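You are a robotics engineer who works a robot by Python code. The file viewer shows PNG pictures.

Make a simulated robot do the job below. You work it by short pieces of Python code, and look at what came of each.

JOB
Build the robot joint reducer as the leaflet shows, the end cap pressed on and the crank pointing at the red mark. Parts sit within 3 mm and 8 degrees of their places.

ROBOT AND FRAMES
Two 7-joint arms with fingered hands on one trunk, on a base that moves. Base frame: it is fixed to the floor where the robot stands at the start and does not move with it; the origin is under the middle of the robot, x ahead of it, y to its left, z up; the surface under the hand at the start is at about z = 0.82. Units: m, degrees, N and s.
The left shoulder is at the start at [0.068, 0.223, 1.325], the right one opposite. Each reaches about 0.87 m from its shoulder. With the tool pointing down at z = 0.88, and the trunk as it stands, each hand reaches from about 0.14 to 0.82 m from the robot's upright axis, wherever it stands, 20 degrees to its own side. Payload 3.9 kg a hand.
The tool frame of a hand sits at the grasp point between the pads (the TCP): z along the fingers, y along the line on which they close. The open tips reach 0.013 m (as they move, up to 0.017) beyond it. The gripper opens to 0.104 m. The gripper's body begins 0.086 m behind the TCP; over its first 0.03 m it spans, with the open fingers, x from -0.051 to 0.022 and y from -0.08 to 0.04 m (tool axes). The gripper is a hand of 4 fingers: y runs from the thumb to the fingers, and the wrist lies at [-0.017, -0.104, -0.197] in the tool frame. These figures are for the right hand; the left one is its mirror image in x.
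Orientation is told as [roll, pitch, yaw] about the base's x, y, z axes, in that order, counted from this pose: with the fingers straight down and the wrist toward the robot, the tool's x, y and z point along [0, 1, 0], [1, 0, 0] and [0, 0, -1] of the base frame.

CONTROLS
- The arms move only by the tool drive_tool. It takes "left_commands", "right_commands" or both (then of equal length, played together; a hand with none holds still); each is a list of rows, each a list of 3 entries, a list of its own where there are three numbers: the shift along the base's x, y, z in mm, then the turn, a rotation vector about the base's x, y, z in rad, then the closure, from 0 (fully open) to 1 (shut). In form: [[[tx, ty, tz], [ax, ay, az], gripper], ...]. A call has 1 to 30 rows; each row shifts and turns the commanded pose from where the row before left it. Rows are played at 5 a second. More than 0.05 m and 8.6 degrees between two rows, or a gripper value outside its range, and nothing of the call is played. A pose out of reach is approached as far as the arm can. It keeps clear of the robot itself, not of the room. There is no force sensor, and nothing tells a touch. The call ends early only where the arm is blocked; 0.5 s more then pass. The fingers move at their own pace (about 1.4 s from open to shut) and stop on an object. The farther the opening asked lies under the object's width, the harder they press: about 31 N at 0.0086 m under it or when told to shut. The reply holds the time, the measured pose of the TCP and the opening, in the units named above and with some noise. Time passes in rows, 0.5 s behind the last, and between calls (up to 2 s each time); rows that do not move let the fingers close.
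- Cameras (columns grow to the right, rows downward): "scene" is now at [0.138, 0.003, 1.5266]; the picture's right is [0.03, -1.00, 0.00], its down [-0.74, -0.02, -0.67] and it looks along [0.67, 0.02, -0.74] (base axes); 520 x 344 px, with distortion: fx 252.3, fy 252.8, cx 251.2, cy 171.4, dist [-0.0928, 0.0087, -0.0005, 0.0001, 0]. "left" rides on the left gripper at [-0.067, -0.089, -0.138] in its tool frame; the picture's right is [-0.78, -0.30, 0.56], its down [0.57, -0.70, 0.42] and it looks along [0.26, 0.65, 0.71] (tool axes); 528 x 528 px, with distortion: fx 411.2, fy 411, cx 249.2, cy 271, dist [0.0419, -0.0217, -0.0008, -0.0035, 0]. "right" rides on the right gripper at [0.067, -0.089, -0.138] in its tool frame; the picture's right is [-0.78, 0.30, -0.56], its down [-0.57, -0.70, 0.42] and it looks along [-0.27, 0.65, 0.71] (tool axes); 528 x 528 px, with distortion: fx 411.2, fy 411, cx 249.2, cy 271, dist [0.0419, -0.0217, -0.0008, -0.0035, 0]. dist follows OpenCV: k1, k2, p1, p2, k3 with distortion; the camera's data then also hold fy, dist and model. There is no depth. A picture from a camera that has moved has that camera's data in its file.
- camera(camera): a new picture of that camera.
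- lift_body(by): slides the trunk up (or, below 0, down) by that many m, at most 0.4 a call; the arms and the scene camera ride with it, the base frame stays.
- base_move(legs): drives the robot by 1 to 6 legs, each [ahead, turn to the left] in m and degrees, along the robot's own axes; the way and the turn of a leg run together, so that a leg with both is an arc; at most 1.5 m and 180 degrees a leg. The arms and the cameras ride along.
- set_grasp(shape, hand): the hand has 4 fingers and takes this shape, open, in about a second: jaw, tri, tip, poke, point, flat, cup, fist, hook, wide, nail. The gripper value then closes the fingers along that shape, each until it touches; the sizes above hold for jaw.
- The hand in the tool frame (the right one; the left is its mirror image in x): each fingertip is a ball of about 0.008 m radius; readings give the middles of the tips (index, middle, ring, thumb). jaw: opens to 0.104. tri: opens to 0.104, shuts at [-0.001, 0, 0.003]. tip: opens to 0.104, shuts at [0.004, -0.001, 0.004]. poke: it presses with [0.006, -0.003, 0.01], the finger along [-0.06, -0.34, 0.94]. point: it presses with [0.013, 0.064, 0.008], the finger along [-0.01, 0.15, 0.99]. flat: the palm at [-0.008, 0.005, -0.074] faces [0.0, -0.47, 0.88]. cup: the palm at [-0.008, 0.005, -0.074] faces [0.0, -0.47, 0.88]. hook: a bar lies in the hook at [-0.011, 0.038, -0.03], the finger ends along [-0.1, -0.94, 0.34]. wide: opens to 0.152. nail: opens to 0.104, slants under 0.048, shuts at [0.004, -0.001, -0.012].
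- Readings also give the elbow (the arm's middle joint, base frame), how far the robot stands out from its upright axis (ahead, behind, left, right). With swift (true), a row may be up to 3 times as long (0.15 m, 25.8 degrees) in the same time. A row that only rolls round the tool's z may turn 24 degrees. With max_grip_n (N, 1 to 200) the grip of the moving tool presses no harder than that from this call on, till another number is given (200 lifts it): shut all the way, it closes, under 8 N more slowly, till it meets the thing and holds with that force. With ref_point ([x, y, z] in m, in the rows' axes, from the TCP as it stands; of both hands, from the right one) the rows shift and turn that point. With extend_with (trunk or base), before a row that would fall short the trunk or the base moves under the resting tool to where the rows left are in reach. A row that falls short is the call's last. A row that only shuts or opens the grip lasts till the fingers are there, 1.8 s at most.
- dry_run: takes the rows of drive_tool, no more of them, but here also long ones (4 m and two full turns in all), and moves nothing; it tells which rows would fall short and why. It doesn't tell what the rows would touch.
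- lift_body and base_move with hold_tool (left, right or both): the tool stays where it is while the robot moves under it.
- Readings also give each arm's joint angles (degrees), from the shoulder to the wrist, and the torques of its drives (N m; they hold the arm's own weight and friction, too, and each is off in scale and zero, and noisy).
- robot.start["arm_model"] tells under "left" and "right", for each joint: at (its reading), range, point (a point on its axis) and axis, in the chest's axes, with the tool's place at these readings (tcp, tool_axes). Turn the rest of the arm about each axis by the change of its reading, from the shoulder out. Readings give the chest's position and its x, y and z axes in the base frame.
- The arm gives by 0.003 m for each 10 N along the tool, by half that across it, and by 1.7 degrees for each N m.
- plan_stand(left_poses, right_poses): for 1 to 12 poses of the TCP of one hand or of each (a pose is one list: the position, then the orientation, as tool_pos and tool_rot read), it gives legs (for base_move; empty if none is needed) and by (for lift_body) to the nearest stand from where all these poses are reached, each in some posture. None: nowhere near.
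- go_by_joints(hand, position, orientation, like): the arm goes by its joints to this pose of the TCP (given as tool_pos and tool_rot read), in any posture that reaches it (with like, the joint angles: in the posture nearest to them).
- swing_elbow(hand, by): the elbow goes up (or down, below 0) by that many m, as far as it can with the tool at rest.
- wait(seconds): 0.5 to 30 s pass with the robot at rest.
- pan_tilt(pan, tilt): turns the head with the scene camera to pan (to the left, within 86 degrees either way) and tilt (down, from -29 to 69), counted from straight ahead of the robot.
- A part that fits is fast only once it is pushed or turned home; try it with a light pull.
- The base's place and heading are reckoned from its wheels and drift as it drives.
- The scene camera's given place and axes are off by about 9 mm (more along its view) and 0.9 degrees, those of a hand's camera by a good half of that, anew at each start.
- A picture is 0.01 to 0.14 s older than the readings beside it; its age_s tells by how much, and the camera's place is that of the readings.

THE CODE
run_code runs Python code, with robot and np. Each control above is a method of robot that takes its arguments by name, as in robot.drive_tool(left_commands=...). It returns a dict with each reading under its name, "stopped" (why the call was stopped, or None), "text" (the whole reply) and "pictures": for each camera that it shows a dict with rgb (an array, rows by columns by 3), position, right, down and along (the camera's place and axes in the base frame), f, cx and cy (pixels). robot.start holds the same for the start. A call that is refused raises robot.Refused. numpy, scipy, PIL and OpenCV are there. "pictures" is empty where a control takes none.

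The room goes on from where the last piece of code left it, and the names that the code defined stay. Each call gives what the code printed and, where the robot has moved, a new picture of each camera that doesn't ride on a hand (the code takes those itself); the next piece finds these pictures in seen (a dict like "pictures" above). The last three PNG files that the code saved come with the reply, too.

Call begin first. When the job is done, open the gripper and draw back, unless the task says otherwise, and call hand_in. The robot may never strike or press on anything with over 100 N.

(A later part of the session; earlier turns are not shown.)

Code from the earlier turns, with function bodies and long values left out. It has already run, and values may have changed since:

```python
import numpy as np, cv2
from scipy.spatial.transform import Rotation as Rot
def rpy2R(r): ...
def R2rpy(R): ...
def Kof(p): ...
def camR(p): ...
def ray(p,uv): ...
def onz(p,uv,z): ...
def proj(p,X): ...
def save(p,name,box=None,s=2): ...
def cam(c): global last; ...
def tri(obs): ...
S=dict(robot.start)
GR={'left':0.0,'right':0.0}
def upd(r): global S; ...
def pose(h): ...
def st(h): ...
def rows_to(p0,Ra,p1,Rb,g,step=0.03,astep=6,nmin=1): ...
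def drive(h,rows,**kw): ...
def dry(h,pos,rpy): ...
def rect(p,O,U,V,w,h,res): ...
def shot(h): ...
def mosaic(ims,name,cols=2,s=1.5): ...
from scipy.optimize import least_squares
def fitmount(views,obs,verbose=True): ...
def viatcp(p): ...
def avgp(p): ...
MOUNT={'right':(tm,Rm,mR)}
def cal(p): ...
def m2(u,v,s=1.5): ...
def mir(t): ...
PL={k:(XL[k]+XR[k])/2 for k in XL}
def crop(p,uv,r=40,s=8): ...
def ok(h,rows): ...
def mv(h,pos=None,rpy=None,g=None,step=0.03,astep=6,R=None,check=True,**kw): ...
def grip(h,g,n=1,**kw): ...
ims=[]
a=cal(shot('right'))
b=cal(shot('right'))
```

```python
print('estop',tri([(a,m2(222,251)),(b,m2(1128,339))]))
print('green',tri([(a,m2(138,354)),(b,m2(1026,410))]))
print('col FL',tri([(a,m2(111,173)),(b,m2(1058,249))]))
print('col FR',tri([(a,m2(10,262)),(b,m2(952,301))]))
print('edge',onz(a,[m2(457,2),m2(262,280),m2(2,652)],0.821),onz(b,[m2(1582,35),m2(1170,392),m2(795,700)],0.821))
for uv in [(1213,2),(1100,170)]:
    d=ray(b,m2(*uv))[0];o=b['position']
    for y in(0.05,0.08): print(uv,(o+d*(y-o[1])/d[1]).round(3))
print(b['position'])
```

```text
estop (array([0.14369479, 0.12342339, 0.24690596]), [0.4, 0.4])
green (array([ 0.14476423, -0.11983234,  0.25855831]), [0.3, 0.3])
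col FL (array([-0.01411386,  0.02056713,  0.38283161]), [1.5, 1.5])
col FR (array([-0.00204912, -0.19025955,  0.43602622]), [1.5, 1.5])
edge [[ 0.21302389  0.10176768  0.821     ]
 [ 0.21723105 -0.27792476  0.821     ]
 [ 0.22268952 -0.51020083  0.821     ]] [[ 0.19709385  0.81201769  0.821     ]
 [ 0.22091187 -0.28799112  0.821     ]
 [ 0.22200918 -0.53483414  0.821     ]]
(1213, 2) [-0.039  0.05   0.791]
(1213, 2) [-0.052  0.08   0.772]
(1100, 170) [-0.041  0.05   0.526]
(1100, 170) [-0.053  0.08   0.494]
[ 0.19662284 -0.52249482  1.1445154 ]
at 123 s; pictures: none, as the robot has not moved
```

```python
AM=robot.start['arm_model']
def fk(h,q):
    m=AM[h]; P=np.array(m['point']);A=np.array(m['axis']); R=np.eye(3);t=np.zeros(3);pts=[];ax=[]
    for i in range(7):
        pts.append(R@P[i]+t); ax.append(R@A[i])
        Ri=Rot.from_rotvec(A[i]/np.linalg.norm(A[i])*np.radians(q[i]-m['at'][i])).as_matrix()
        t=t+R@(P[i]-Ri@P[i]); R=R@Ri
    return R@np.array(m['tcp'])+t, R@np.array(m['tool_axes']).T, np.array(pts),np.array(ax)
def ik(h,pos,R,q0,q2=None):
    rg=np.array(AM[h]['range'])
    def f(q):
        p,Rr,_,_=fk(h,q)
        return np.r_[(p-pos)*1000,Rot.from_matrix(Rr@R.T).as_rotvec()*300,0.0 if q2 is None else (q[1]-q2)]
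    s=least_squares(f,np.clip(q0,rg[:,0]+1,rg[:,1]-1),bounds=(rg[:,0],rg[:,1])); return s.x,np.linalg.norm(s.fun[:6])
p,Rr,pts,ax=fk('left',S['left_joint angles']); print(p+S['chest position'],pts[3]+S['chest position'],S['left_elbow'])
def segd(a,b,c,d):
    t=np.linspace(0,1,40)[:,None]; A=a+(b-a)*t;B=c+(d-c)*t
    return np.linalg.norm(A[:,None]-B[None],axis=2).min()
E0,E1,E2=np.array([0.511,0.159,0.82]),np.array([0.68,0.17,1.07]),np.array([0.70,-0.25,1.07])
for ch in ([0.19,0,1.325],[0.19,0,1.225],[0.19,0.15,1.325],[0.19,0.15,1.225]):
  for pit in(-10,-20):
    for q2 in(20,40,60):
        q,e=ik('left',np.array([0.763,0.029,0.837])-ch,rpy2R([0,pit,-90]),[30,40,-20,60,80,-60,-60],q2)
        _,_,pts,ax=fk('left',q);pts=pts+ch
        print(ch,pit,q.round(),round(e,1),'elb',pts[3].round(2),'wr',pts[5].round(3),'j6',ax[5].round(2),'clr',round(min(segd(pts[4],pts[5],E0,E1),segd(pts[4],pts[5],E1,E2)),3))
```

```text
[0.57936184 0.44890279 1.00076107] [0.16661136 0.36574739 1.08848601] [0.167, 0.3642, 1.0889]
[0.19, 0, 1.325] -10 [ 37.  20. -38.  63.  83. -63. -73.] 0.0 elb [0.46 0.28 1.12] wr [0.78  0.166 1.012] j6 [-0.29 -0.65  0.7 ] clr 0.036
[0.19, 0, 1.325] -10 [ 59.  33. -80.  62. 129. -42. -81.] 2.3 elb [0.52 0.31 1.21] wr [0.778 0.167 1.014] j6 [-0.16 -0.67  0.72] clr 0.049
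[0.19, 0, 1.325] -10 [ 59.  35. -81.  65. 128. -40. -80.] 7.9 elb [0.52 0.32 1.21] wr [0.772 0.169 1.017] j6 [-0.18 -0.67  0.72] clr 0.049
[0.19, 0, 1.325] -20 [ 37.  20. -35.  56.  96. -64. -85.] 0.0 elb [0.47 0.28 1.12] wr [0.78  0.194 0.986] j6 [-0.08 -0.54  0.84] clr 0.059
[0.19, 0, 1.325] -20 [ 56.  31. -76.  54. 143. -48. -97.] 3.3 elb [0.52 0.31 1.2 ] wr [0.777 0.195 0.988] j6 [ 0.13 -0.54  0.83] clr 0.068
[0.19, 0, 1.325] -20 [ 56.  34. -77.  57. 143. -46. -96.] 9.3 elb [0.52 0.32 1.2 ] wr [0.771 0.197 0.992] j6 [ 0.11 -0.54  0.83] clr 0.069
[0.19, 0, 1.225] -10 [ 33.  20. -26.  81.  73. -76. -60.] 0.0 elb [0.45 0.29 1.01] wr [0.78  0.166 1.012] j6 [-0.5  -0.59  0.63] clr 0.045
[0.19, 0, 1.225] -10 [ 49.  40. -57.  83. 102. -54. -59.] 0.0 elb [0.49 0.36 1.1 ] wr [0.78  0.166 1.012] j6 [-0.52 -0.58  0.62] clr 0.062
[0.19, 0, 1.225] -10 [ 67.  46. -83.  82. 128. -40. -68.] 3.6 elb [0.53 0.36 1.18] wr [0.776 0.168 1.014] j6 [-0.38 -0.63  0.67] clr 0.059
[0.19, 0, 1.225] -20 [ 31.  20. -22.  78.  82. -75. -68.] 0.0 elb [0.44 0.29 1.  ] wr [0.78  0.194 0.986] j6 [-0.38 -0.5   0.78] clr 0.067
[0.19, 0, 1.225] -20 [ 46.  40. -53.  78. 114. -53. -71.] 0.0 elb [0.49 0.36 1.09] wr [0.78  0.194 0.986] j6 [-0.32 -0.52  0.79] clr 0.087
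[0.19, 0, 1.225] -20 [ 64.  46. -80.  76. 144. -42. -85.] 3.7 elb [0.52 0.36 1.16] wr [0.776 0.196 0.988] j6 [-0.09 -0.54  0.83] clr 0.084
[0.19, 0.15, 1.325] -10 [ 62.  10. -79.  46. 120. -39. -71.] 4.8 elb [0.53 0.35 1.2 ] wr [0.775 0.168 1.015] j6 [-0.32 -0.65  0.69] clr 0.057
[0.19, 0.15, 1.325] -10 [ 62.  13. -80.  52. 119. -36. -69.] 11.3 elb [0.53 0.36 1.2 ] wr [0.769 0.172 1.018] j6 [-0.37 -0.64  0.68] clr 0.06
[0.19, 0.15, 1.325] -10 [ 62.  16. -81.  56. 118. -34. -66.] 16.9 elb [0.54 0.37 1.2 ] wr [0.764 0.175 1.02 ] j6 [-0.4  -0.63  0.66] clr 0.061
[0.19, 0.15, 1.325] -20 [ 59.  10. -72.  41. 131. -43. -88.] 5.8 elb [0.52 0.35 1.18] wr [0.774 0.196 0.989] j6 [-0.03 -0.55  0.84] clr 0.08
[0.19, 0.15, 1.325] -20 [ 59.  14. -75.  47. 133. -39. -87.] 12.4 elb [0.53 0.37 1.18] wr [0.768 0.199 0.993] j6 [-0.06 -0.55  0.83] clr 0.083
[0.19, 0.15, 1.325] -20 [ 59.  16. -76.  51. 133. -37. -85.] 18.0 elb [0.53 0.38 1.19] wr [0.763 0.202 0.996] j6 [-0.09 -0.55  0.83] clr 0.085
[0.19, 0.15, 1.225] -10 [ 58.  20. -63.  70.  93. -48. -48.] 0.0 elb [0.53 0.4  1.09] wr [0.78  0.166 1.012] j6 [-0.67 -0.51  0.55] clr 0.076
[0.19, 0.15, 1.225] -10 [ 72.  25. -84.  71. 118. -35. -53.] 4.4 elb [0.56 0.4  1.16] wr [0.776 0.169 1.014] j6 [-0.6  -0.55  0.58] clr 0.074
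[0.19, 0.15, 1.225] -10 [ 72.  26. -84.  73. 117. -34. -52.] 9.4 elb [0.56 0.41 1.16] wr [0.772 0.173 1.015] j6 [-0.62 -0.54  0.57] clr 0.074
[0.19, 0.15, 1.225] -20 [ 52.  20. -55.  69. 100. -47. -60.] 0.0 elb [0.51 0.41 1.07] wr [0.78  0.194 0.986] j6 [-0.5  -0.47  0.73] clr 0.102
[0.19, 0.15, 1.225] -20 [ 68.  26. -80.  68. 133. -34. -71.] 4.0 elb [0.55 0.42 1.14] wr [0.776 0.197 0.988] j6 [-0.33 -0.52  0.79] clr 0.1
[0.19, 0.15, 1.225] -20 [ 68.  28. -81.  70. 132. -33. -70.] 9.1 elb [0.55 0.42 1.14] wr [0.772 0.2   0.99 ] j6 [-0.34 -0.51  0.79] clr 0.101
at 123 s; pictures: none, as the robot has not moved
```

```python
print(onz(b,[m2(1058,249),m2(952,301),m2(897,240)],0.26).round(3))
print(onz(b,[m2(1160,345),m2(1020,470),m2(838,275)],0.22).round(3))
mv('right',[0.32,-0.45,1.12],[0,0,50]); st('right')
mv('left',[0.50,0.45,1.12],[0,0,-20]); st('left')
r=upd(robot.lift_body(by=0.1)); print(r['text'])
```

```text
[[-0.049  0.11   0.26 ]
 [-0.053 -0.106  0.26 ]
 [-0.169 -0.116  0.26 ]]
[[ 0.185  0.194  0.22 ]
 [ 0.213 -0.171  0.22 ]
 [-0.171 -0.204  0.22 ]]
right [ 0.32   -0.4498  1.1184] [0.3, -0.5, 50.1] w 0.1038 q [-38.5, 54.6, 51.5, 128.1, 104.0, -87.3, -44.8] t 125.9
left [0.4995 0.4492 1.1194] [0.1, 0.5, -20.3] w 0.1039 q [10.5, 34.9, 27.5, 114.0, 52.2, -100.9, -18.5] t 127.3
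time: 129.0
left_tool_pos: [0.5008, 0.4499, 1.219]
left_tool_rot: [0.0, 0.6, -20.3]
left_gripper_width: 0.1039
left_shape: tri
left_fingertips: [[-0.0124, 0.0591, 0.0031], [0.0104, 0.0587, 0.0035], [0.03, -0.0071, -0.0543], [-0.0002, -0.0595, 0.0015]]
left_joint angles: [10.6, 34.7, 27.5, 113.7, 52.1, -101.0, -18.6]
left_joint torques: [9.15, 9.81, 4.23, 4.95, -0.22, 0.53, 0.16]
left_elbow: [0.1511, 0.3964, 1.2067]
right_tool_pos: [0.3203, -0.4504, 1.2175]
right_tool_rot: [0.3, -0.4, 50.3]
right_gripper_width: 0.1038
right_shape: jaw
right_fingertips: [[0.0118, 0.0592, 0.0031], [-0.011, 0.0601, 0.0046], [-0.0353, 0.0595, 0.0004], [-0.0004, -0.0602, 0.001]]
right_joint angles: [-39.1, 55.2, 51.5, 128.0, 104.4, -86.6, -45.2]
right_joint torques: [1.87, 9.06, 8.14, 2.46, -0.02, 0.37, 0.13]
right_elbow: [-0.0611, -0.4605, 1.3189]
trunk travel left (down, up): [-0.877, 0.063]
robot x, y, heading: [-0.0001, 0.0014, -0.3]
stands out: [0.58, 0.235, 0.543, 0.59]
chest position: [0.0005, -0.0015, 1.4251]
chest axes: [[1.0, 0.0, -0.0002], [0.0, 1.0, 0.0001], [0.0002, -0.0001, 1.0]]
head pan, tilt: [0.0, 50.1]
at 129 s; pictures: scene
```

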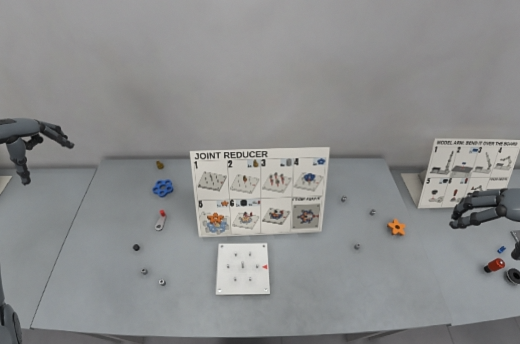

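```python
s=seen['scene']; print(onz(s,[(105,334),(140,343),(395,331),(365,341)],0.1).round(2))
r=upd(robot.base_move(legs=[[0,65],[0.165,0],[0,-65]])); print(r['text'])
```

```text
[[ 0.27  0.79  0.1 ]
 [ 0.24  0.58  0.1 ]
 [ 0.29 -0.78  0.1 ]
 [ 0.25 -0.6   0.1 ]]
time: 136.3
left_tool_pos: [0.5697, 0.598, 1.221]
left_tool_rot: [0.0, 0.3, -20.3]
left_gripper_width: 0.1039
left_shape: tri
left_fingertips: [[-0.0124, 0.0591, 0.0031], [0.0104, 0.0587, 0.0035], [0.03, -0.0071, -0.0543], [-0.0002, -0.0595, 0.0015]]
left_joint angles: [10.6, 34.8, 27.7, 114.0, 52.2, -101.0, -18.6]
left_joint torques: [8.59, 8.46, 4.66, 4.28, -0.21, 0.52, 0.12]
left_elbow: [0.2188, 0.5445, 1.2046]
right_tool_pos: [0.3897, -0.3027, 1.2182]
right_tool_rot: [0.3, -0.4, 50.2]
right_gripper_width: 0.1038
right_shape: jaw
right_fingertips: [[0.0118, 0.0592, 0.0031], [-0.011, 0.0601, 0.0046], [-0.0353, 0.0595, 0.0004], [-0.0004, -0.0602, 0.001]]
right_joint angles: [-39.0, 55.1, 51.6, 128.0, 104.5, -86.7, -45.2]
right_joint torques: [1.43, 9.0, 8.04, 2.38, -0.13, 0.46, 0.12]
right_elbow: [0.0052, -0.3112, 1.3177]
trunk travel left (down, up): [-0.878, 0.062]
robot x, y, heading: [0.0662, 0.1455, -0.1]
stands out: [0.58, 0.235, 0.544, 0.59]
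chest position: [0.0701, 0.1481, 1.4249]
chest axes: [[1.0, -0.0012, -0.0002], [0.0012, 1.0, -0.0003], [0.0002, 0.0003, 1.0]]
head pan, tilt: [0.0, 50.1]
at 136 s; pictures: scene
```

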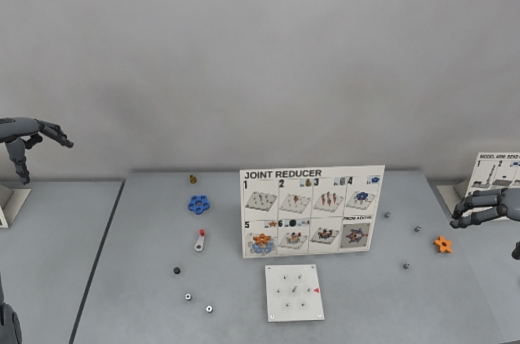

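```python
r=upd(robot.base_move(legs=[[0.13,0]])); print(S['robot x, y, heading'],S['chest position']); st('right'); st('left')
mv('right',[0.44,-0.30,1.17],[0,-15,115]); st('right'); a=cal(shot('right')); save(a,'a.png')
```

```text
[0.1939, 0.1482, -0.2] [0.1945, 0.1481, 1.4244]
right [ 0.5139 -0.3045  1.2182] [0.3, -0.4, 50.1] w 0.1038 q [-39.0, 55.1, 51.6, 128.0, 104.5, -86.7, -45.1] t 138.2
left [0.6971 0.5963 1.2198] [-0.1, 0.4, -20.4] w 0.1039 q [10.6, 34.8, 27.7, 114.0, 52.2, -101.0, -18.6] t 138.2
right [ 0.4382 -0.2982  1.169 ] [-0.2, -15.2, 115.0] w 0.1038 q [-41.9, 77.1, 35.3, 108.5, 131.7, -108.5, -108.8] t 141.0
at 142 s; pictures: scene, a.png
```

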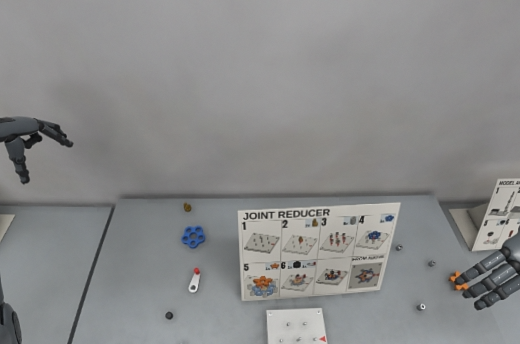

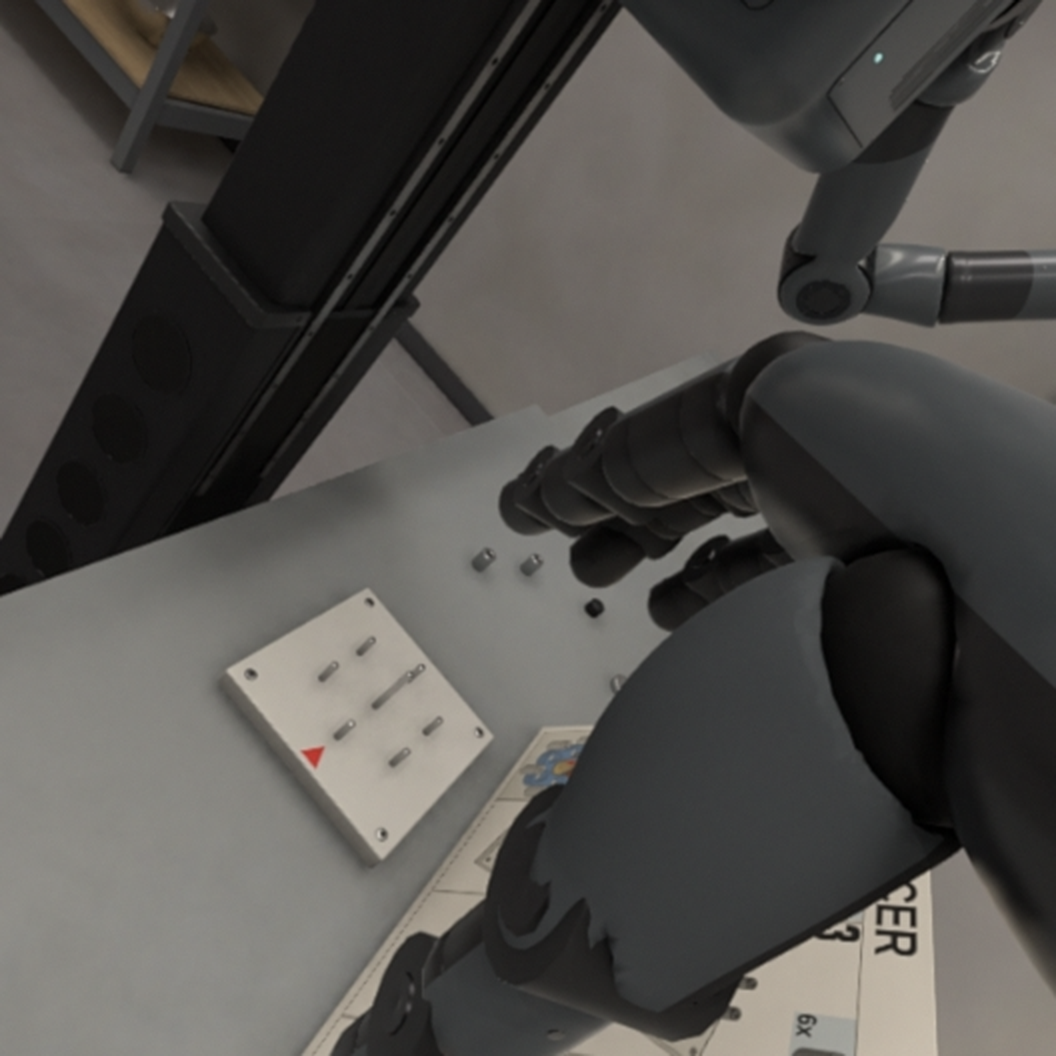

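```python
for uv,y in [((740,122),0.05),((830,170),0.25),((625,5),0.05)]:
    d=ray(a,m2(*uv,2))[0];o=a['position']; print((o+d*(y-o[1])/d[1]).round(3))
for k,uv in dict(SNR=(251,674),SNL=(369,601),SFL=(479,732),SFR=(382,833)).items():
    print(k,((onz(a,m2(*uv,2),PL[k][2])[0]-PL[k])*1000).round(1))
mv('right',[0.48,-0.32,1.25],[0,0,70]); st('right')
r=upd(robot.lift_body(by=-0.2)); print(S['chest position']); st('right'); st('left')
```

```text
[0.3   0.05  1.258]
[0.319 0.25  1.27 ]
[0.212 0.05  1.256]
SNR [-6.1 -0.8  0. ]
SNL [-6.9 -1.1  0. ]
SFL [-5.9 -0.9  0. ]
SFR [-6.4 -0.9  0. ]
right [ 0.4802 -0.32    1.2521] [0.2, 0.1, 69.8] w 0.1038 q [-49.1, 65.7, 60.3, 120.7, 121.7, -93.0, -65.6] t 143.5
[0.1945, 0.147, 1.2264]
right [ 0.4814 -0.3205  1.0512] [0.1, 0.0, 69.8] w 0.1038 q [-48.9, 65.7, 60.3, 120.5, 121.8, -93.1, -65.6] t 146.5
left [0.6962 0.5964 1.0215] [0.0, 0.3, -20.3] w 0.1039 q [10.5, 34.7, 27.6, 114.0, 52.1, -100.8, -18.6] t 146.5
at 146 s; pictures: scene
```

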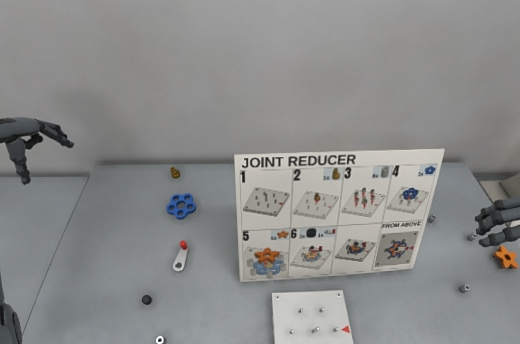

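```python
def look(h,X,rpy,uv,dist):
    tm_,Rm_,m=MOUNT[h]; R=rpy2R(rpy); Rc=R@Rm_
    d=np.array([(uv[0]-249.2)/411.2,(uv[1]-271)/411,1]); d/=np.linalg.norm(d)
    return np.array(X)-Rc@d*dist-R@(tm_+Rm_@m[:3])
Xc=np.array([0.810,0.365,0.84])
V=[]
grip('left',0.6)
for rpy in ([0,0,-65],[0,10,-15],[0,10,30]):
    t=look('left',Xc,rpy,(340,290),0.22); print(t.round(3))
    mv('left',t,rpy); V.append(cal(shot('left'))); st('left')
mosaic(V+[crop(p,proj(p,Xc)[0],66,4) for p in V],'a.png',cols=3,s=1)
```

```text
[0.84  0.405 0.884]
left [0.8317 0.4099 0.8876] [2.9, -2.4, -64.9] w 0.0404 q [31.2, 26.8, -2.1, 78.4, 59.7, -84.6, -55.9] t 151.6
[0.806 0.411 0.888]
left [0.8089 0.4003 0.8855] [-2.5, 11.9, -16.7] w 0.0398 q [25.7, 20.6, -6.2, 90.6, 27.9, -87.6, -0.4] t 154.4
[0.775 0.395 0.888]
left [0.7822 0.3996 0.8872] [-0.6, 10.4, 31.2] w 0.0415 q [19.3, 13.8, -11.1, 98.8, -1.3, -95.6, 46.4] t 157.0
at 157 s; pictures: scene, a.png
```

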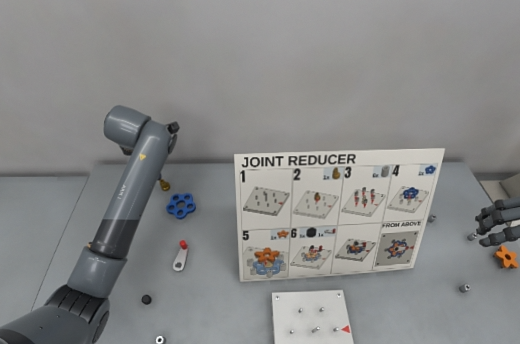

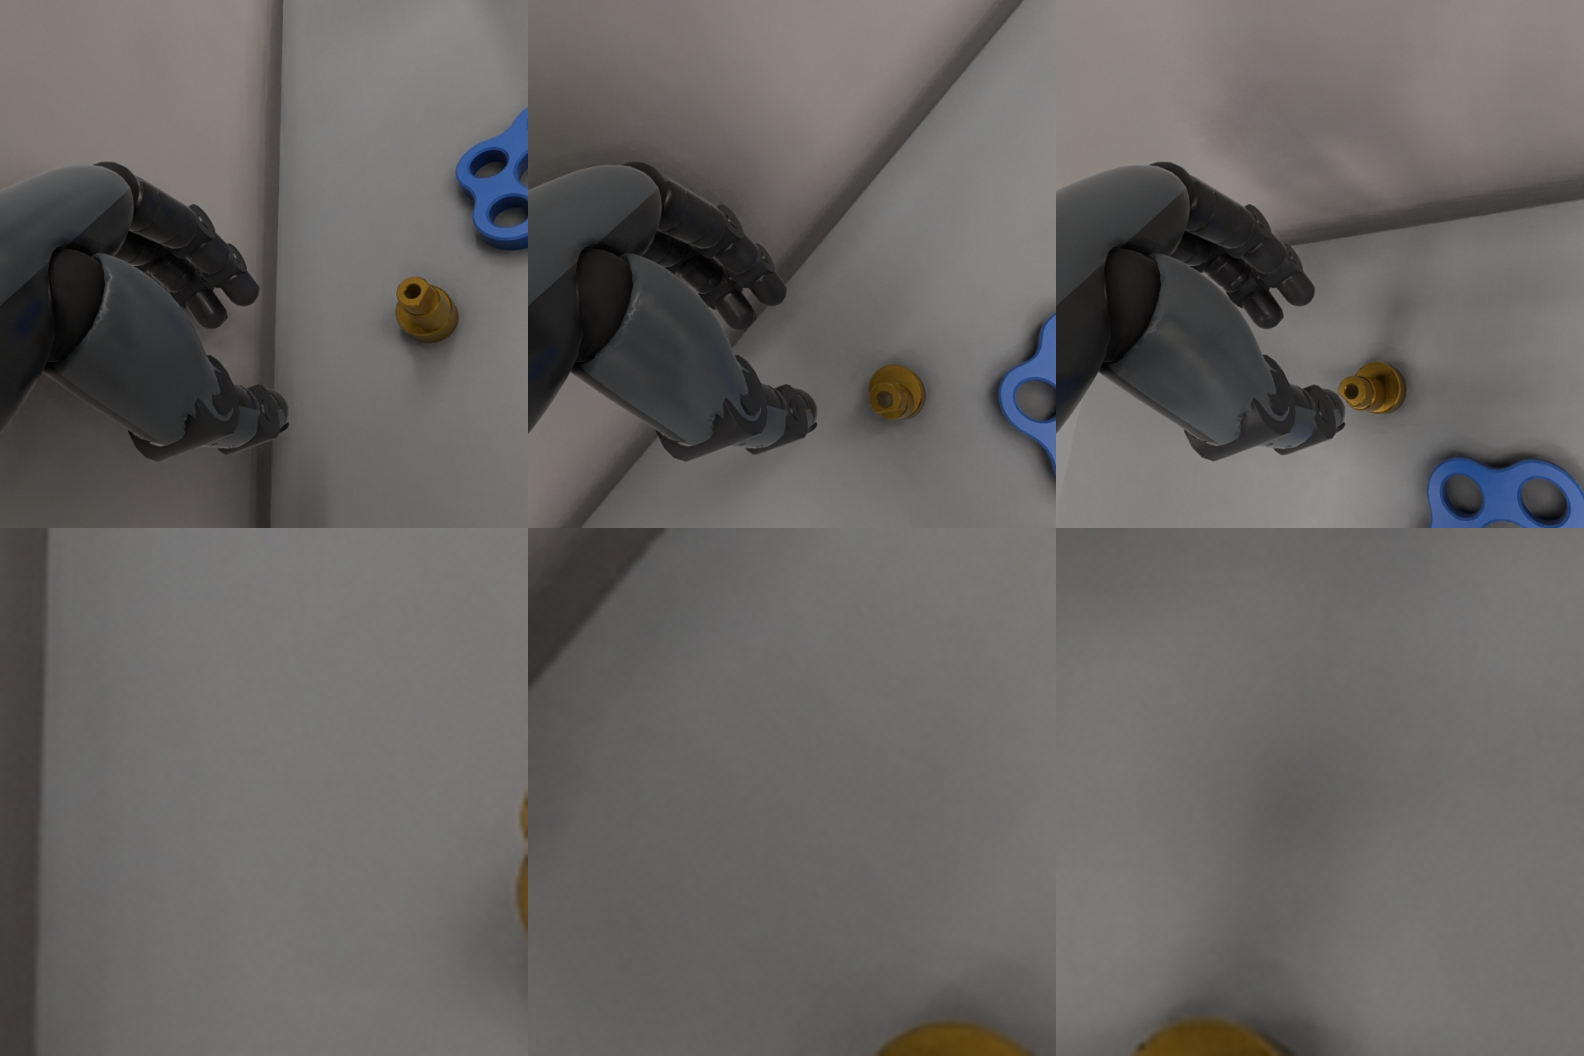

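```python
uvs=[(412,291),(884-528,399),(1352-1056,390)]
print(tri(list(zip(V,uvs))))
for p,uv in zip(V,uvs): print(onz(p,uv,0.860).round(4), p['position'].round(3))
print('edge',onz(V[0],[(283,5),(271,520)],0.821).round(3),onz(V[1],[(1021-528,3),(585-528,524)],0.821).round(3),onz(V[2],[(1583-1056,199),(1300-1056,246)],0.821).round(3))
print(S['text'])
s=seen['scene']; print(onz(s,[(175,173),(165,186),(181,205)],0.835))
save(s,'a.png',box=(90,90,250,250),s=6)
```

```text
(array([0.76556297, 0.38566807, 0.8556229 ]), [0.8, 0.1, 0.8])
[[0.7635 0.3877 0.86  ]] [0.719 0.469 1.019]
[[0.7647 0.3851 0.86  ]] [0.731 0.359 1.044]
[[0.7662 0.384  0.86  ]] [0.759 0.306 1.042]
edge [[0.868 0.005 0.821]
 [0.857 0.475 0.821]] [[0.865 0.168 0.821]
 [0.856 0.588 0.821]] [[0.863 0.283 0.821]
 [0.859 0.442 0.821]]
time: 157.0
left_tool_pos: [0.7822, 0.3996, 0.8872]
left_tool_rot: [-0.6, 10.4, 31.2]
left_gripper_width: 0.0415
left_shape: tri
left_fingertips: [[-0.0087, 0.0293, 0.004], [0.0105, 0.0291, 0.0037], [0.0305, -0.0067, -0.0538], [-0.0003, -0.0304, 0.0028]]
left_joint angles: [19.3, 13.8, -11.1, 98.8, -1.3, -95.6, 46.4]
left_joint torques: [12.51, 2.17, 3.26, 6.22, -1.03, 0.33, 0.06]
left_elbow: [0.3935, 0.4238, 0.9701]
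right_tool_pos: [0.4821, -0.3213, 1.0511]
right_tool_rot: [0.1, 0.0, 69.9]
right_gripper_width: 0.1038
right_shape: jaw
right_fingertips: [[0.0118, 0.0592, 0.0031], [-0.011, 0.0601, 0.0046], [-0.0353, 0.0595, 0.0004], [-0.0004, -0.0602, 0.001]]
right_joint angles: [-48.8, 65.7, 60.5, 120.5, 121.8, -93.3, -65.4]
right_joint torques: [1.24, 7.71, 8.71, 0.8, 0.05, 0.2, 0.1]
right_elbow: [0.1266, -0.3313, 1.1814]
trunk travel left (down, up): [-0.678, 0.262]
robot x, y, heading: [0.1962, 0.1475, -0.2]
stands out: [0.646, 0.235, 0.343, 0.619]
chest position: [0.1951, 0.1478, 1.2247]
chest axes: [[1.0, -0.0026, -0.0001], [0.0026, 1.0, 0.0001], [0.0001, -0.0001, 1.0]]
head pan, tilt: [0.0, 50.1]
[[0.81638618 0.37905447 0.835     ]
 [0.76706286 0.3994577  0.835     ]
 [0.70204404 0.34049692 0.835     ]]
at 157 s; pictures: a.png
```

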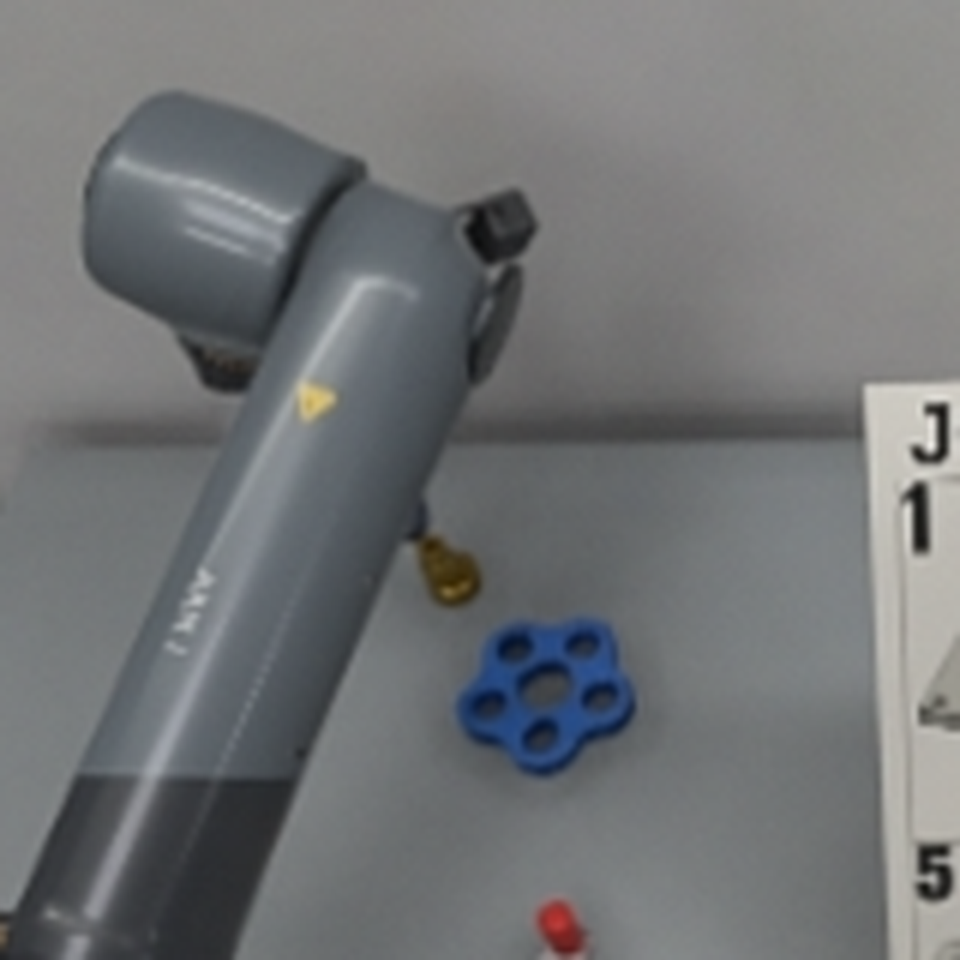

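```python
def handpts(h):
    sx=1 if h=='left' else -1
    P=[]
    for x in(-0.025,0.051):
        for y,z in[(0.075,-0.03),(0.065,-0.07),(0.04,-0.129),(-0.08,-0.129),(-0.08,-0.09),(-0.07,-0.04)]: P.append((sx*x,y,z,0))
    P+= [(0,0.045,0.004,0.012),(0,-0.045,0.004,0.012),(sx*0.017,-0.104,-0.197,0.055),(sx*0.01,-0.05,-0.16,0.05),(-sx*0.067,-0.089,-0.138,0.025)]
    return np.array(P)
OFF=np.array([-0.006,-0.001,0])
def leafd(X):
    X=X-OFF
    # leaflet board as a slab, plus the strut
    O=np.array([0.511,0.159,0.82]);U=np.array([0.025,-0.417,0]);Vv=np.array([0.167,0.009,0.252])
    a=np.clip((X-O)@U/(U@U),0,1);b=np.clip((X-O)@Vv/(Vv@Vv),0,1)
    d1=np.linalg.norm(X-(O+a[:,None]*U+b[:,None]*Vv),axis=1)-0.004
    lo=np.array([0.66,-0.17,0.8]);hi=np.array([0.708,0.087,1.05])
    d2=np.linalg.norm(np.maximum(0,np.maximum(lo-X,X-hi)),axis=1)
    return np.minimum(d1,d2)
def clear(h,pos,R):
    P=handpts(h); X=pos+P[:,:3]@R.T
    return float((0.89+OFF[0]-X[:,0]-P[:,3]).min()), float((leafd(X)-P[:,3]).min())
def mv(h,pos=None,rpy=None,g=None,step=0.03,astep=6,R=None,check=True,margin=0.012,**kw):
    p0,Ra=pose(h)
    p1=p0 if pos is None else np.array(pos,float)
    Rb=R if R is not None else (Ra if rpy is None else rpy2R(rpy))
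    rv=Rot.from_matrix(Rb@Ra.T).as_rotvec()
    c=np.array([clear(h,p0+(p1-p0)*t,Rot.from_rotvec(rv*t).as_matrix()@Ra) for t in np.linspace(0,1,21)])
    if c[1:].min()<min(margin,c[0].min()-0.001): raise RuntimeError('clearance wall/leaflet %s'%c.min(0))
    if g is not None: GR[h]=g
    rows=rows_to(p0,Ra,p1,Rb,GR[h],step,astep)
    if check and not ok(h,rows if len(rows)<=30 else rows_to(p0,Ra,p1,Rb,GR[h],0.04,8)): raise RuntimeError('short')
    r=drive(h,rows,**kw)
    if r.get('stopped'): raise RuntimeError('stopped')
    e=np.linalg.norm(pose(h)[0]-p1)
    if e>0.004: print('pose error mm',((pose(h)[0]-p1)*1000).round(1))
    return r
for p in V: print(clear('left',p['tcp'],p['R']))
Xc=np.array([0.7656,0.3857,0.84])
V=[]
mv('left',[0.75,0.41,0.91],[0,0,25])
for rpy in ([0,0,25],[0,10,-15],[0,0,-65]):
    t=look('left',Xc,rpy,(350,280),0.235); print(t.round(3),clear('left',t,rpy2R(rpy)))
    mv('left',t,rpy); V.append(cal(shot('left'))); st('left')
mosaic(V+[crop(p,proj(p,Xc)[0],44,6) for p in V],'a.png',cols=3,s=1)
```

```text
(-0.023659390673361202, 0.24820915286621503)
(-0.015690515191321364, 0.1752452986039731)
(0.021241925242298842, 0.144350134182376)
[0.715 0.416 0.897] (0.09079193507294059, 0.12359010628658876)
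left [0.7156 0.4157 0.8964] [-0.1, 0.2, 25.2] w 0.0414 q [2.1, 17.2, -13.8, 118.8, -7.3, -89.0, 42.4] t 159.4
[0.756 0.439 0.902] (0.03811052354780975, 0.19582424101634058)
left [0.7571 0.4404 0.9003] [-0.3, 9.9, -14.9] w 0.0414 q [14.3, 29.0, -5.3, 107.1, 32.0, -88.5, 3.5] t 161.6
[0.796 0.437 0.897] (0.009788653304382722, 0.25259253385414765)
Traceback (most recent call last):
  File "code33", line 43, in <module>
    mv('left',t,rpy); V.append(cal(shot('left'))); st('left')
    ~~^^^^^^^^^^^^^^
  File "code33", line 28, in mv
    if c[1:].min()<min(margin,c[0].min()-0.001): raise RuntimeError('clearance wall/leaflet %s'%c.min(0))
                                                 ^^^^^^^^^^^^^^^^^^^^^^^^^^^^^^^^^^^^^^^^^^^^^^^^^^^^^^^^
RuntimeError: clearance wall/leaflet [0.00953577 0.19766703]
at 162 s; pictures: scene
```

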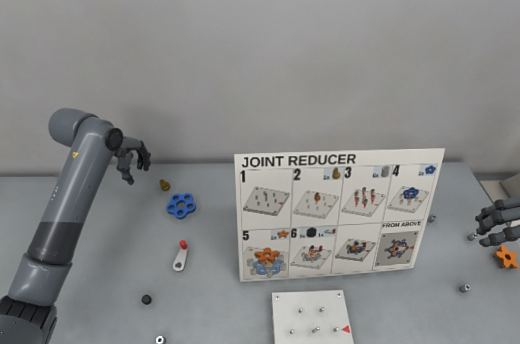

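```python
rpy=[0,-10,-65]; t=look('left',Xc,rpy,(310,260),0.25); print(t.round(3),clear('left',t,rpy2R(rpy)))
mv('left',t,rpy); V.append(cal(shot('left'))); st('left')
mosaic(V+[crop(p,proj(p,Xc)[0],44,6) for p in V],'a.png',cols=3,s=1)
```

```text
[0.769 0.462 0.883] (0.03934584262088814, 0.27315034785019887)
left [0.7695 0.4632 0.8842] [0.2, -9.8, -65.2] w 0.0414 q [17.4, 35.2, 5.4, 89.0, 75.7, -85.8, -59.4] t 164.3
at 164 s; pictures: scene, a.png
```

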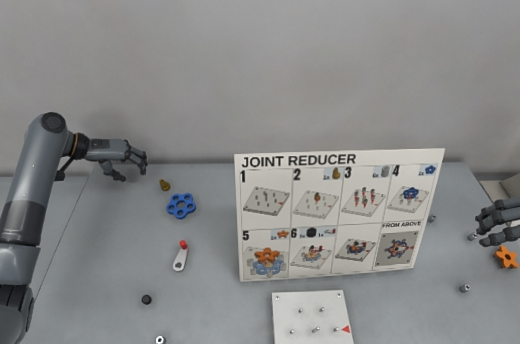

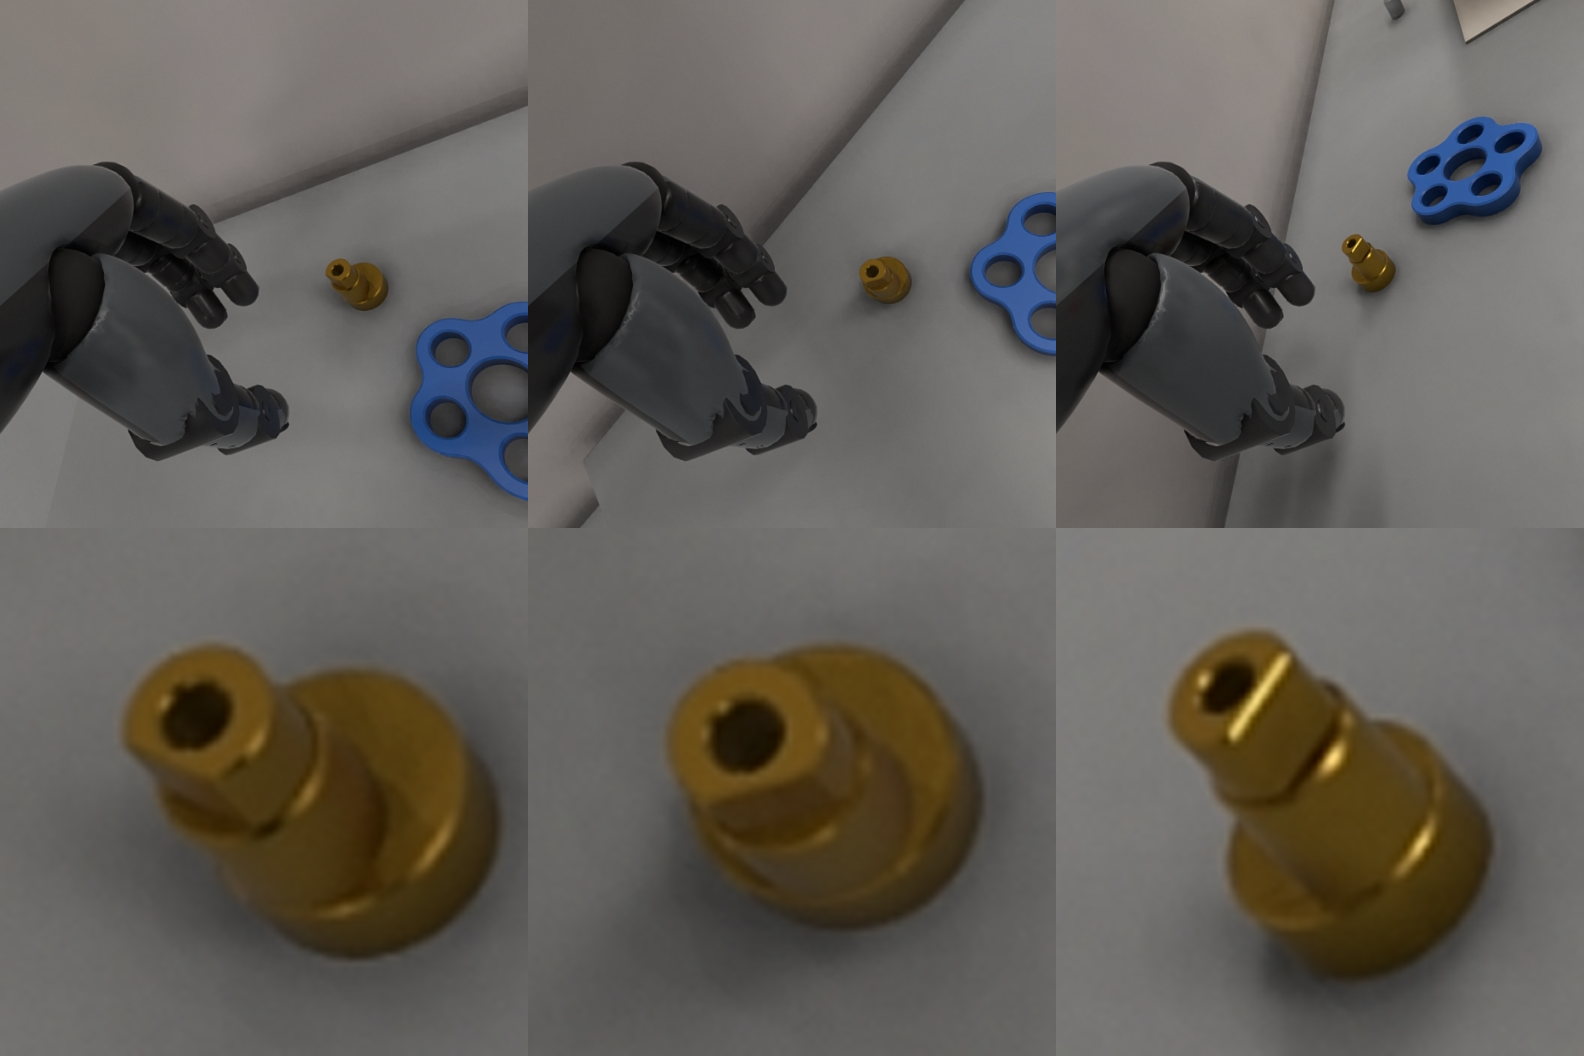

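```python
from scipy.spatial import ConvexHull
from scipy import ndimage as ndi
TH=np.linspace(0,2*np.pi,48,endpoint=False)
def circ(cx,cy,z,r): return np.c_[cx+r*np.cos(TH),cy+r*np.sin(TH),np.full(len(TH),z)]
def cyl(cx,cy,z0,z1,r,ch=0.0005): return np.r_[circ(cx,cy,z0,r-ch),circ(cx,cy,z0+ch,r),circ(cx,cy,z1-ch,r),circ(cx,cy,z1,r-ch)]
def sdhull(uv,pts):
    e=ConvexHull(uv).equations; return (pts@e[:,:2].T+e[:,2]).max(1)
def Rz(a): return Rot.from_euler('z',a,degrees=True).as_matrix()
def contour(score,uv,r,thr,S_=4,allc=False):
    u,v=int(round(uv[0])),int(round(uv[1]))
    a=np.pad(score,r,mode='edge')[v:v+2*r,u:u+2*r].astype('f4')
    a=cv2.resize(a,None,fx=S_,fy=S_,interpolation=cv2.INTER_CUBIC)
    cs,_=cv2.findContours((a>thr).astype('u1'),cv2.RETR_LIST if allc else cv2.RETR_EXTERNAL,cv2.CHAIN_APPROX_NONE)
    cs=[c for c in cs if len(c)>60] if allc else [max(cs,key=cv2.contourArea)]
    c=np.concatenate([c[::3,0] for c in cs]).astype(float)
    return (c+0.5)/S_-0.5+[u-r,v-r]
def gold(p):
    a=p['rgb'].astype(float); return (a[...,0]-a[...,2])
def camparts(g):
    e,r1,h1,r2,h2,r3,h3,f=g
    top=cyl(0,0,h2,h3,r3); top[:,0]=np.maximum(top[:,0],-f)
    return [cyl(e,0,0,h1,r1),cyl(0,0,h1,h2,r2),top]
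def overlay(p,uv,curves,r=44,s=6,pts=None):
    a=crop(p,uv,r,s).copy(); o=np.round(uv)-r
    for c in curves:
        q=(proj(p,c)-o+0.5)*s-0.5; cv2.polylines(a,[np.round(q*16).astype('i4')],True,(0,255,0),1,cv2.LINE_AA,4)
    if pts is not None:
        for q in (pts-o+0.5)*s-0.5: cv2.circle(a,(int(q[0]),int(q[1])),1,(255,0,255),-1)
    return a
CT=[contour(gold(p),proj(p,Xc)[0],44,28) for p in V]
def f(x):
    r=[]
    for i,(p,c) in enumerate(zip(V,CT)):
        parts=[P@Rz(x[3]*1000).T+x[:3] for P in camparts(x[4:12])]
        r.append(np.min([sdhull(proj(p,P)+x[12+2*i:14+2*i]*1000,c) for P in parts],0))
    return np.concatenate(r+[x[12:]*1000*2])
x0=np.r_[0.7656,0.3857,0.821,-0.040,0.004,0.012,0.01,0.008,0.027,0.0065,0.037,0.0045,np.zeros(6)]
s=least_squares(f,x0,loss='soft_l1',f_scale=0.4,x_scale=0.001,diff_step=None); x=s.x
print((x*1000).round(2),np.sqrt(np.mean(s.fun**2)))
CAMG=x[4:12].copy(); CAMP=x[:4].copy()
def camcurves(g,pos,R):
    P=camparts(g); n=len(TH)
    return [c@R.T+pos for c in (P[0][:n],P[0][-n:],P[1][:n],P[1][-n:],P[2][:n],P[2][-n:],circ(0,0,g[6],0.003))]
mosaic([overlay(p,proj(p,Xc)[0],camcurves(CAMG,x[:3],Rz(x[3]*1000)),pts=c) for p,c in zip(V,CT)],'a.png',cols=3,s=1)
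```

```text
[ 7.6535e+02  3.8530e+02  8.2141e+02 -3.4550e+01  4.7200e+00  1.2370e+01
  1.1770e+01  8.0300e+00  2.6680e+01  6.7900e+00  3.7070e+01  4.7100e+00
  2.0000e-01  8.0000e-02 -1.1000e-01 -2.0000e-02 -2.3000e-01 -2.7000e-01] 0.5303085454958298
at 164 s; pictures: a.png
```

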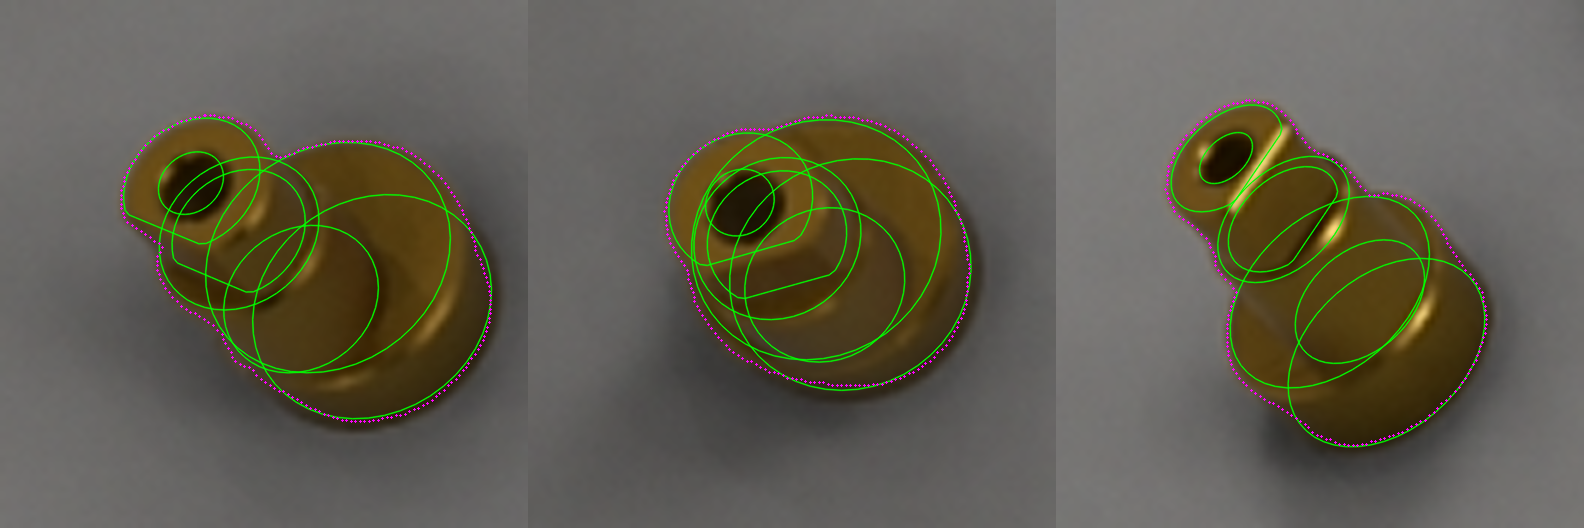

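```python
def gold(p):
    a=p['rgb'].astype(float); return (a[...,0]-a[...,2])/(a[...,0]+a[...,2]+10)*100
CT=[contour(gold(p),proj(p,Xc)[0],44,24) for p in V]
s=least_squares(f,x0,loss='soft_l1',f_scale=0.4,x_scale=0.001); x=s.x
np.set_printoptions(suppress=True,linewidth=160)
print((x*1000).round(2),np.sqrt(np.mean(s.fun**2)))
CAMG=x[4:12].copy(); CAMP=x[:4].copy()
def uncrop(uv0,q,r=44,s=6): return (np.array(q,float)%(2*r*s)+0.5)/s-0.5+np.round(uv0)-r
for p,e in zip(V,[[(125,745),(215,782)],[(697,805),(810,778)],[(1232,737),(1287,655)]]):
    X=onz(p,uncrop(proj(p,Xc)[0],e),0.857); d=X[1]-X[0]; print(np.degrees(np.arctan2(d[1],d[0]))+90)
print(tri([(p,uncrop(proj(p,Xc)[0],q)) for p,q in zip(V,[(195,714),(746,734),(1228,685)])]))
mosaic([overlay(p,proj(p,Xc)[0],camcurves(CAMG,x[:3],Rz(x[3]*1000)),pts=c) for p,c in zip(V,CT)],'a.png',cols=3,s=1)
```

```text
[765.24 385.24 820.96 -34.29   4.65  12.38  12.04   7.75  27.32   6.62  37.39   4.57   0.25   0.1   -0.13   0.18  -0.33  -0.03] 0.37516222980460256
-34.4145008983531
-37.12984450110537
-33.797431111835664
(array([0.76505452, 0.38510046, 0.85813045]), [0.1, 0.3, 0.2])
at 164 s; pictures: a.png
```

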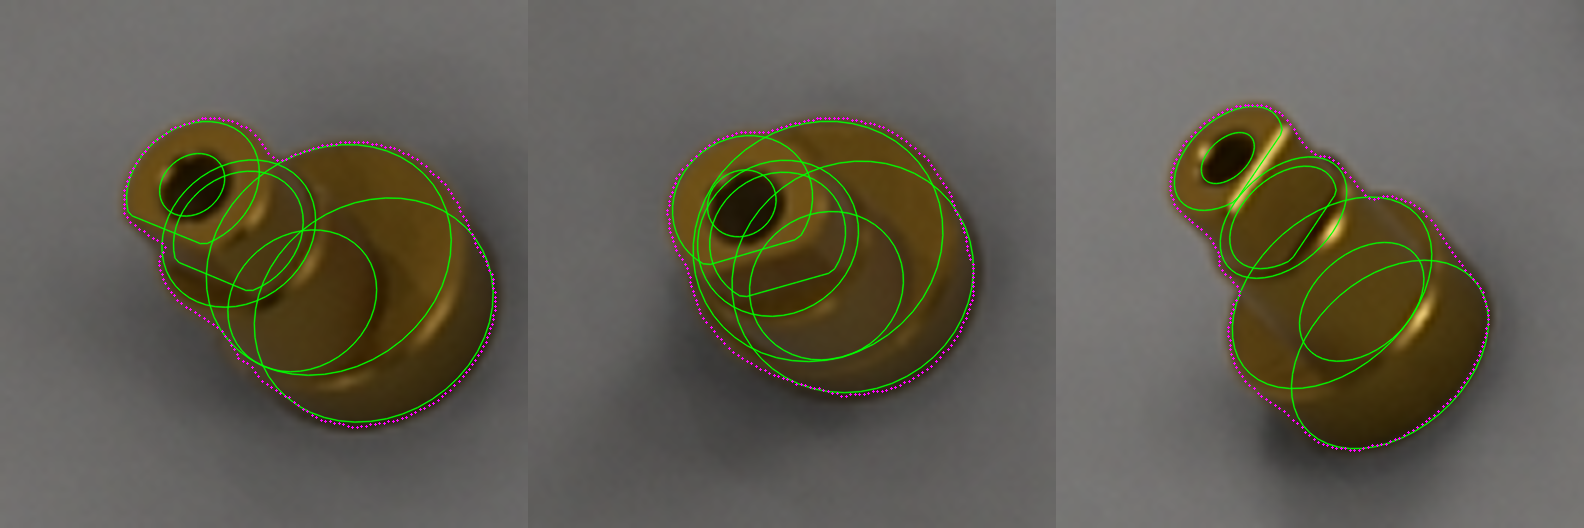

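```python
def armsegs(h,q,ch):
    p,R,pts,ax=fk(h,q); pts=pts+ch; a5=ax[4]/np.linalg.norm(ax[4])
    fe=pts[4]+a5*((pts[5]-pts[4])@a5)
    return dict(sh=pts[1],el=pts[3],f0=pts[4],fe=fe,wr=pts[5],j6=ax[5],tcp=p+ch,R=R)
s=seen['scene']; A=armsegs('left',S['left_joint angles'],np.array(S['chest position']))
print({k:np.round(v,3) for k,v in A.items() if k!='R'})
im=cv2.resize(s['rgb'][60:344,0:284],None,fx=4,fy=4,interpolation=cv2.INTER_CUBIC)
for k,r in(('f0',0.04),('fe',0.04),('wr',0.04),('tcp',0.008)):
    uv=proj(s,A[k])[0]; d=(A[k]-s['position'])@s['along']
    cv2.circle(im,(int(uv[0]*4),int((uv[1]-60)*4)),int(r/d*252*4),(0,255,0),1)
save(im,'a.png',s=1)
```

```text
{'sh': array([0.271, 0.371, 1.226]), 'el': array([0.381, 0.533, 1.011]), 'f0': array([0.493, 0.55 , 1.024]), 'fe': array([0.712, 0.55 , 1.099]), 'wr': array([0.725, 0.596, 1.06 ]), 'j6': array([-0.215, -0.75 ,  0.625]), 'tcp': array([0.768, 0.466, 0.884])}
at 164 s; pictures: a.png
```

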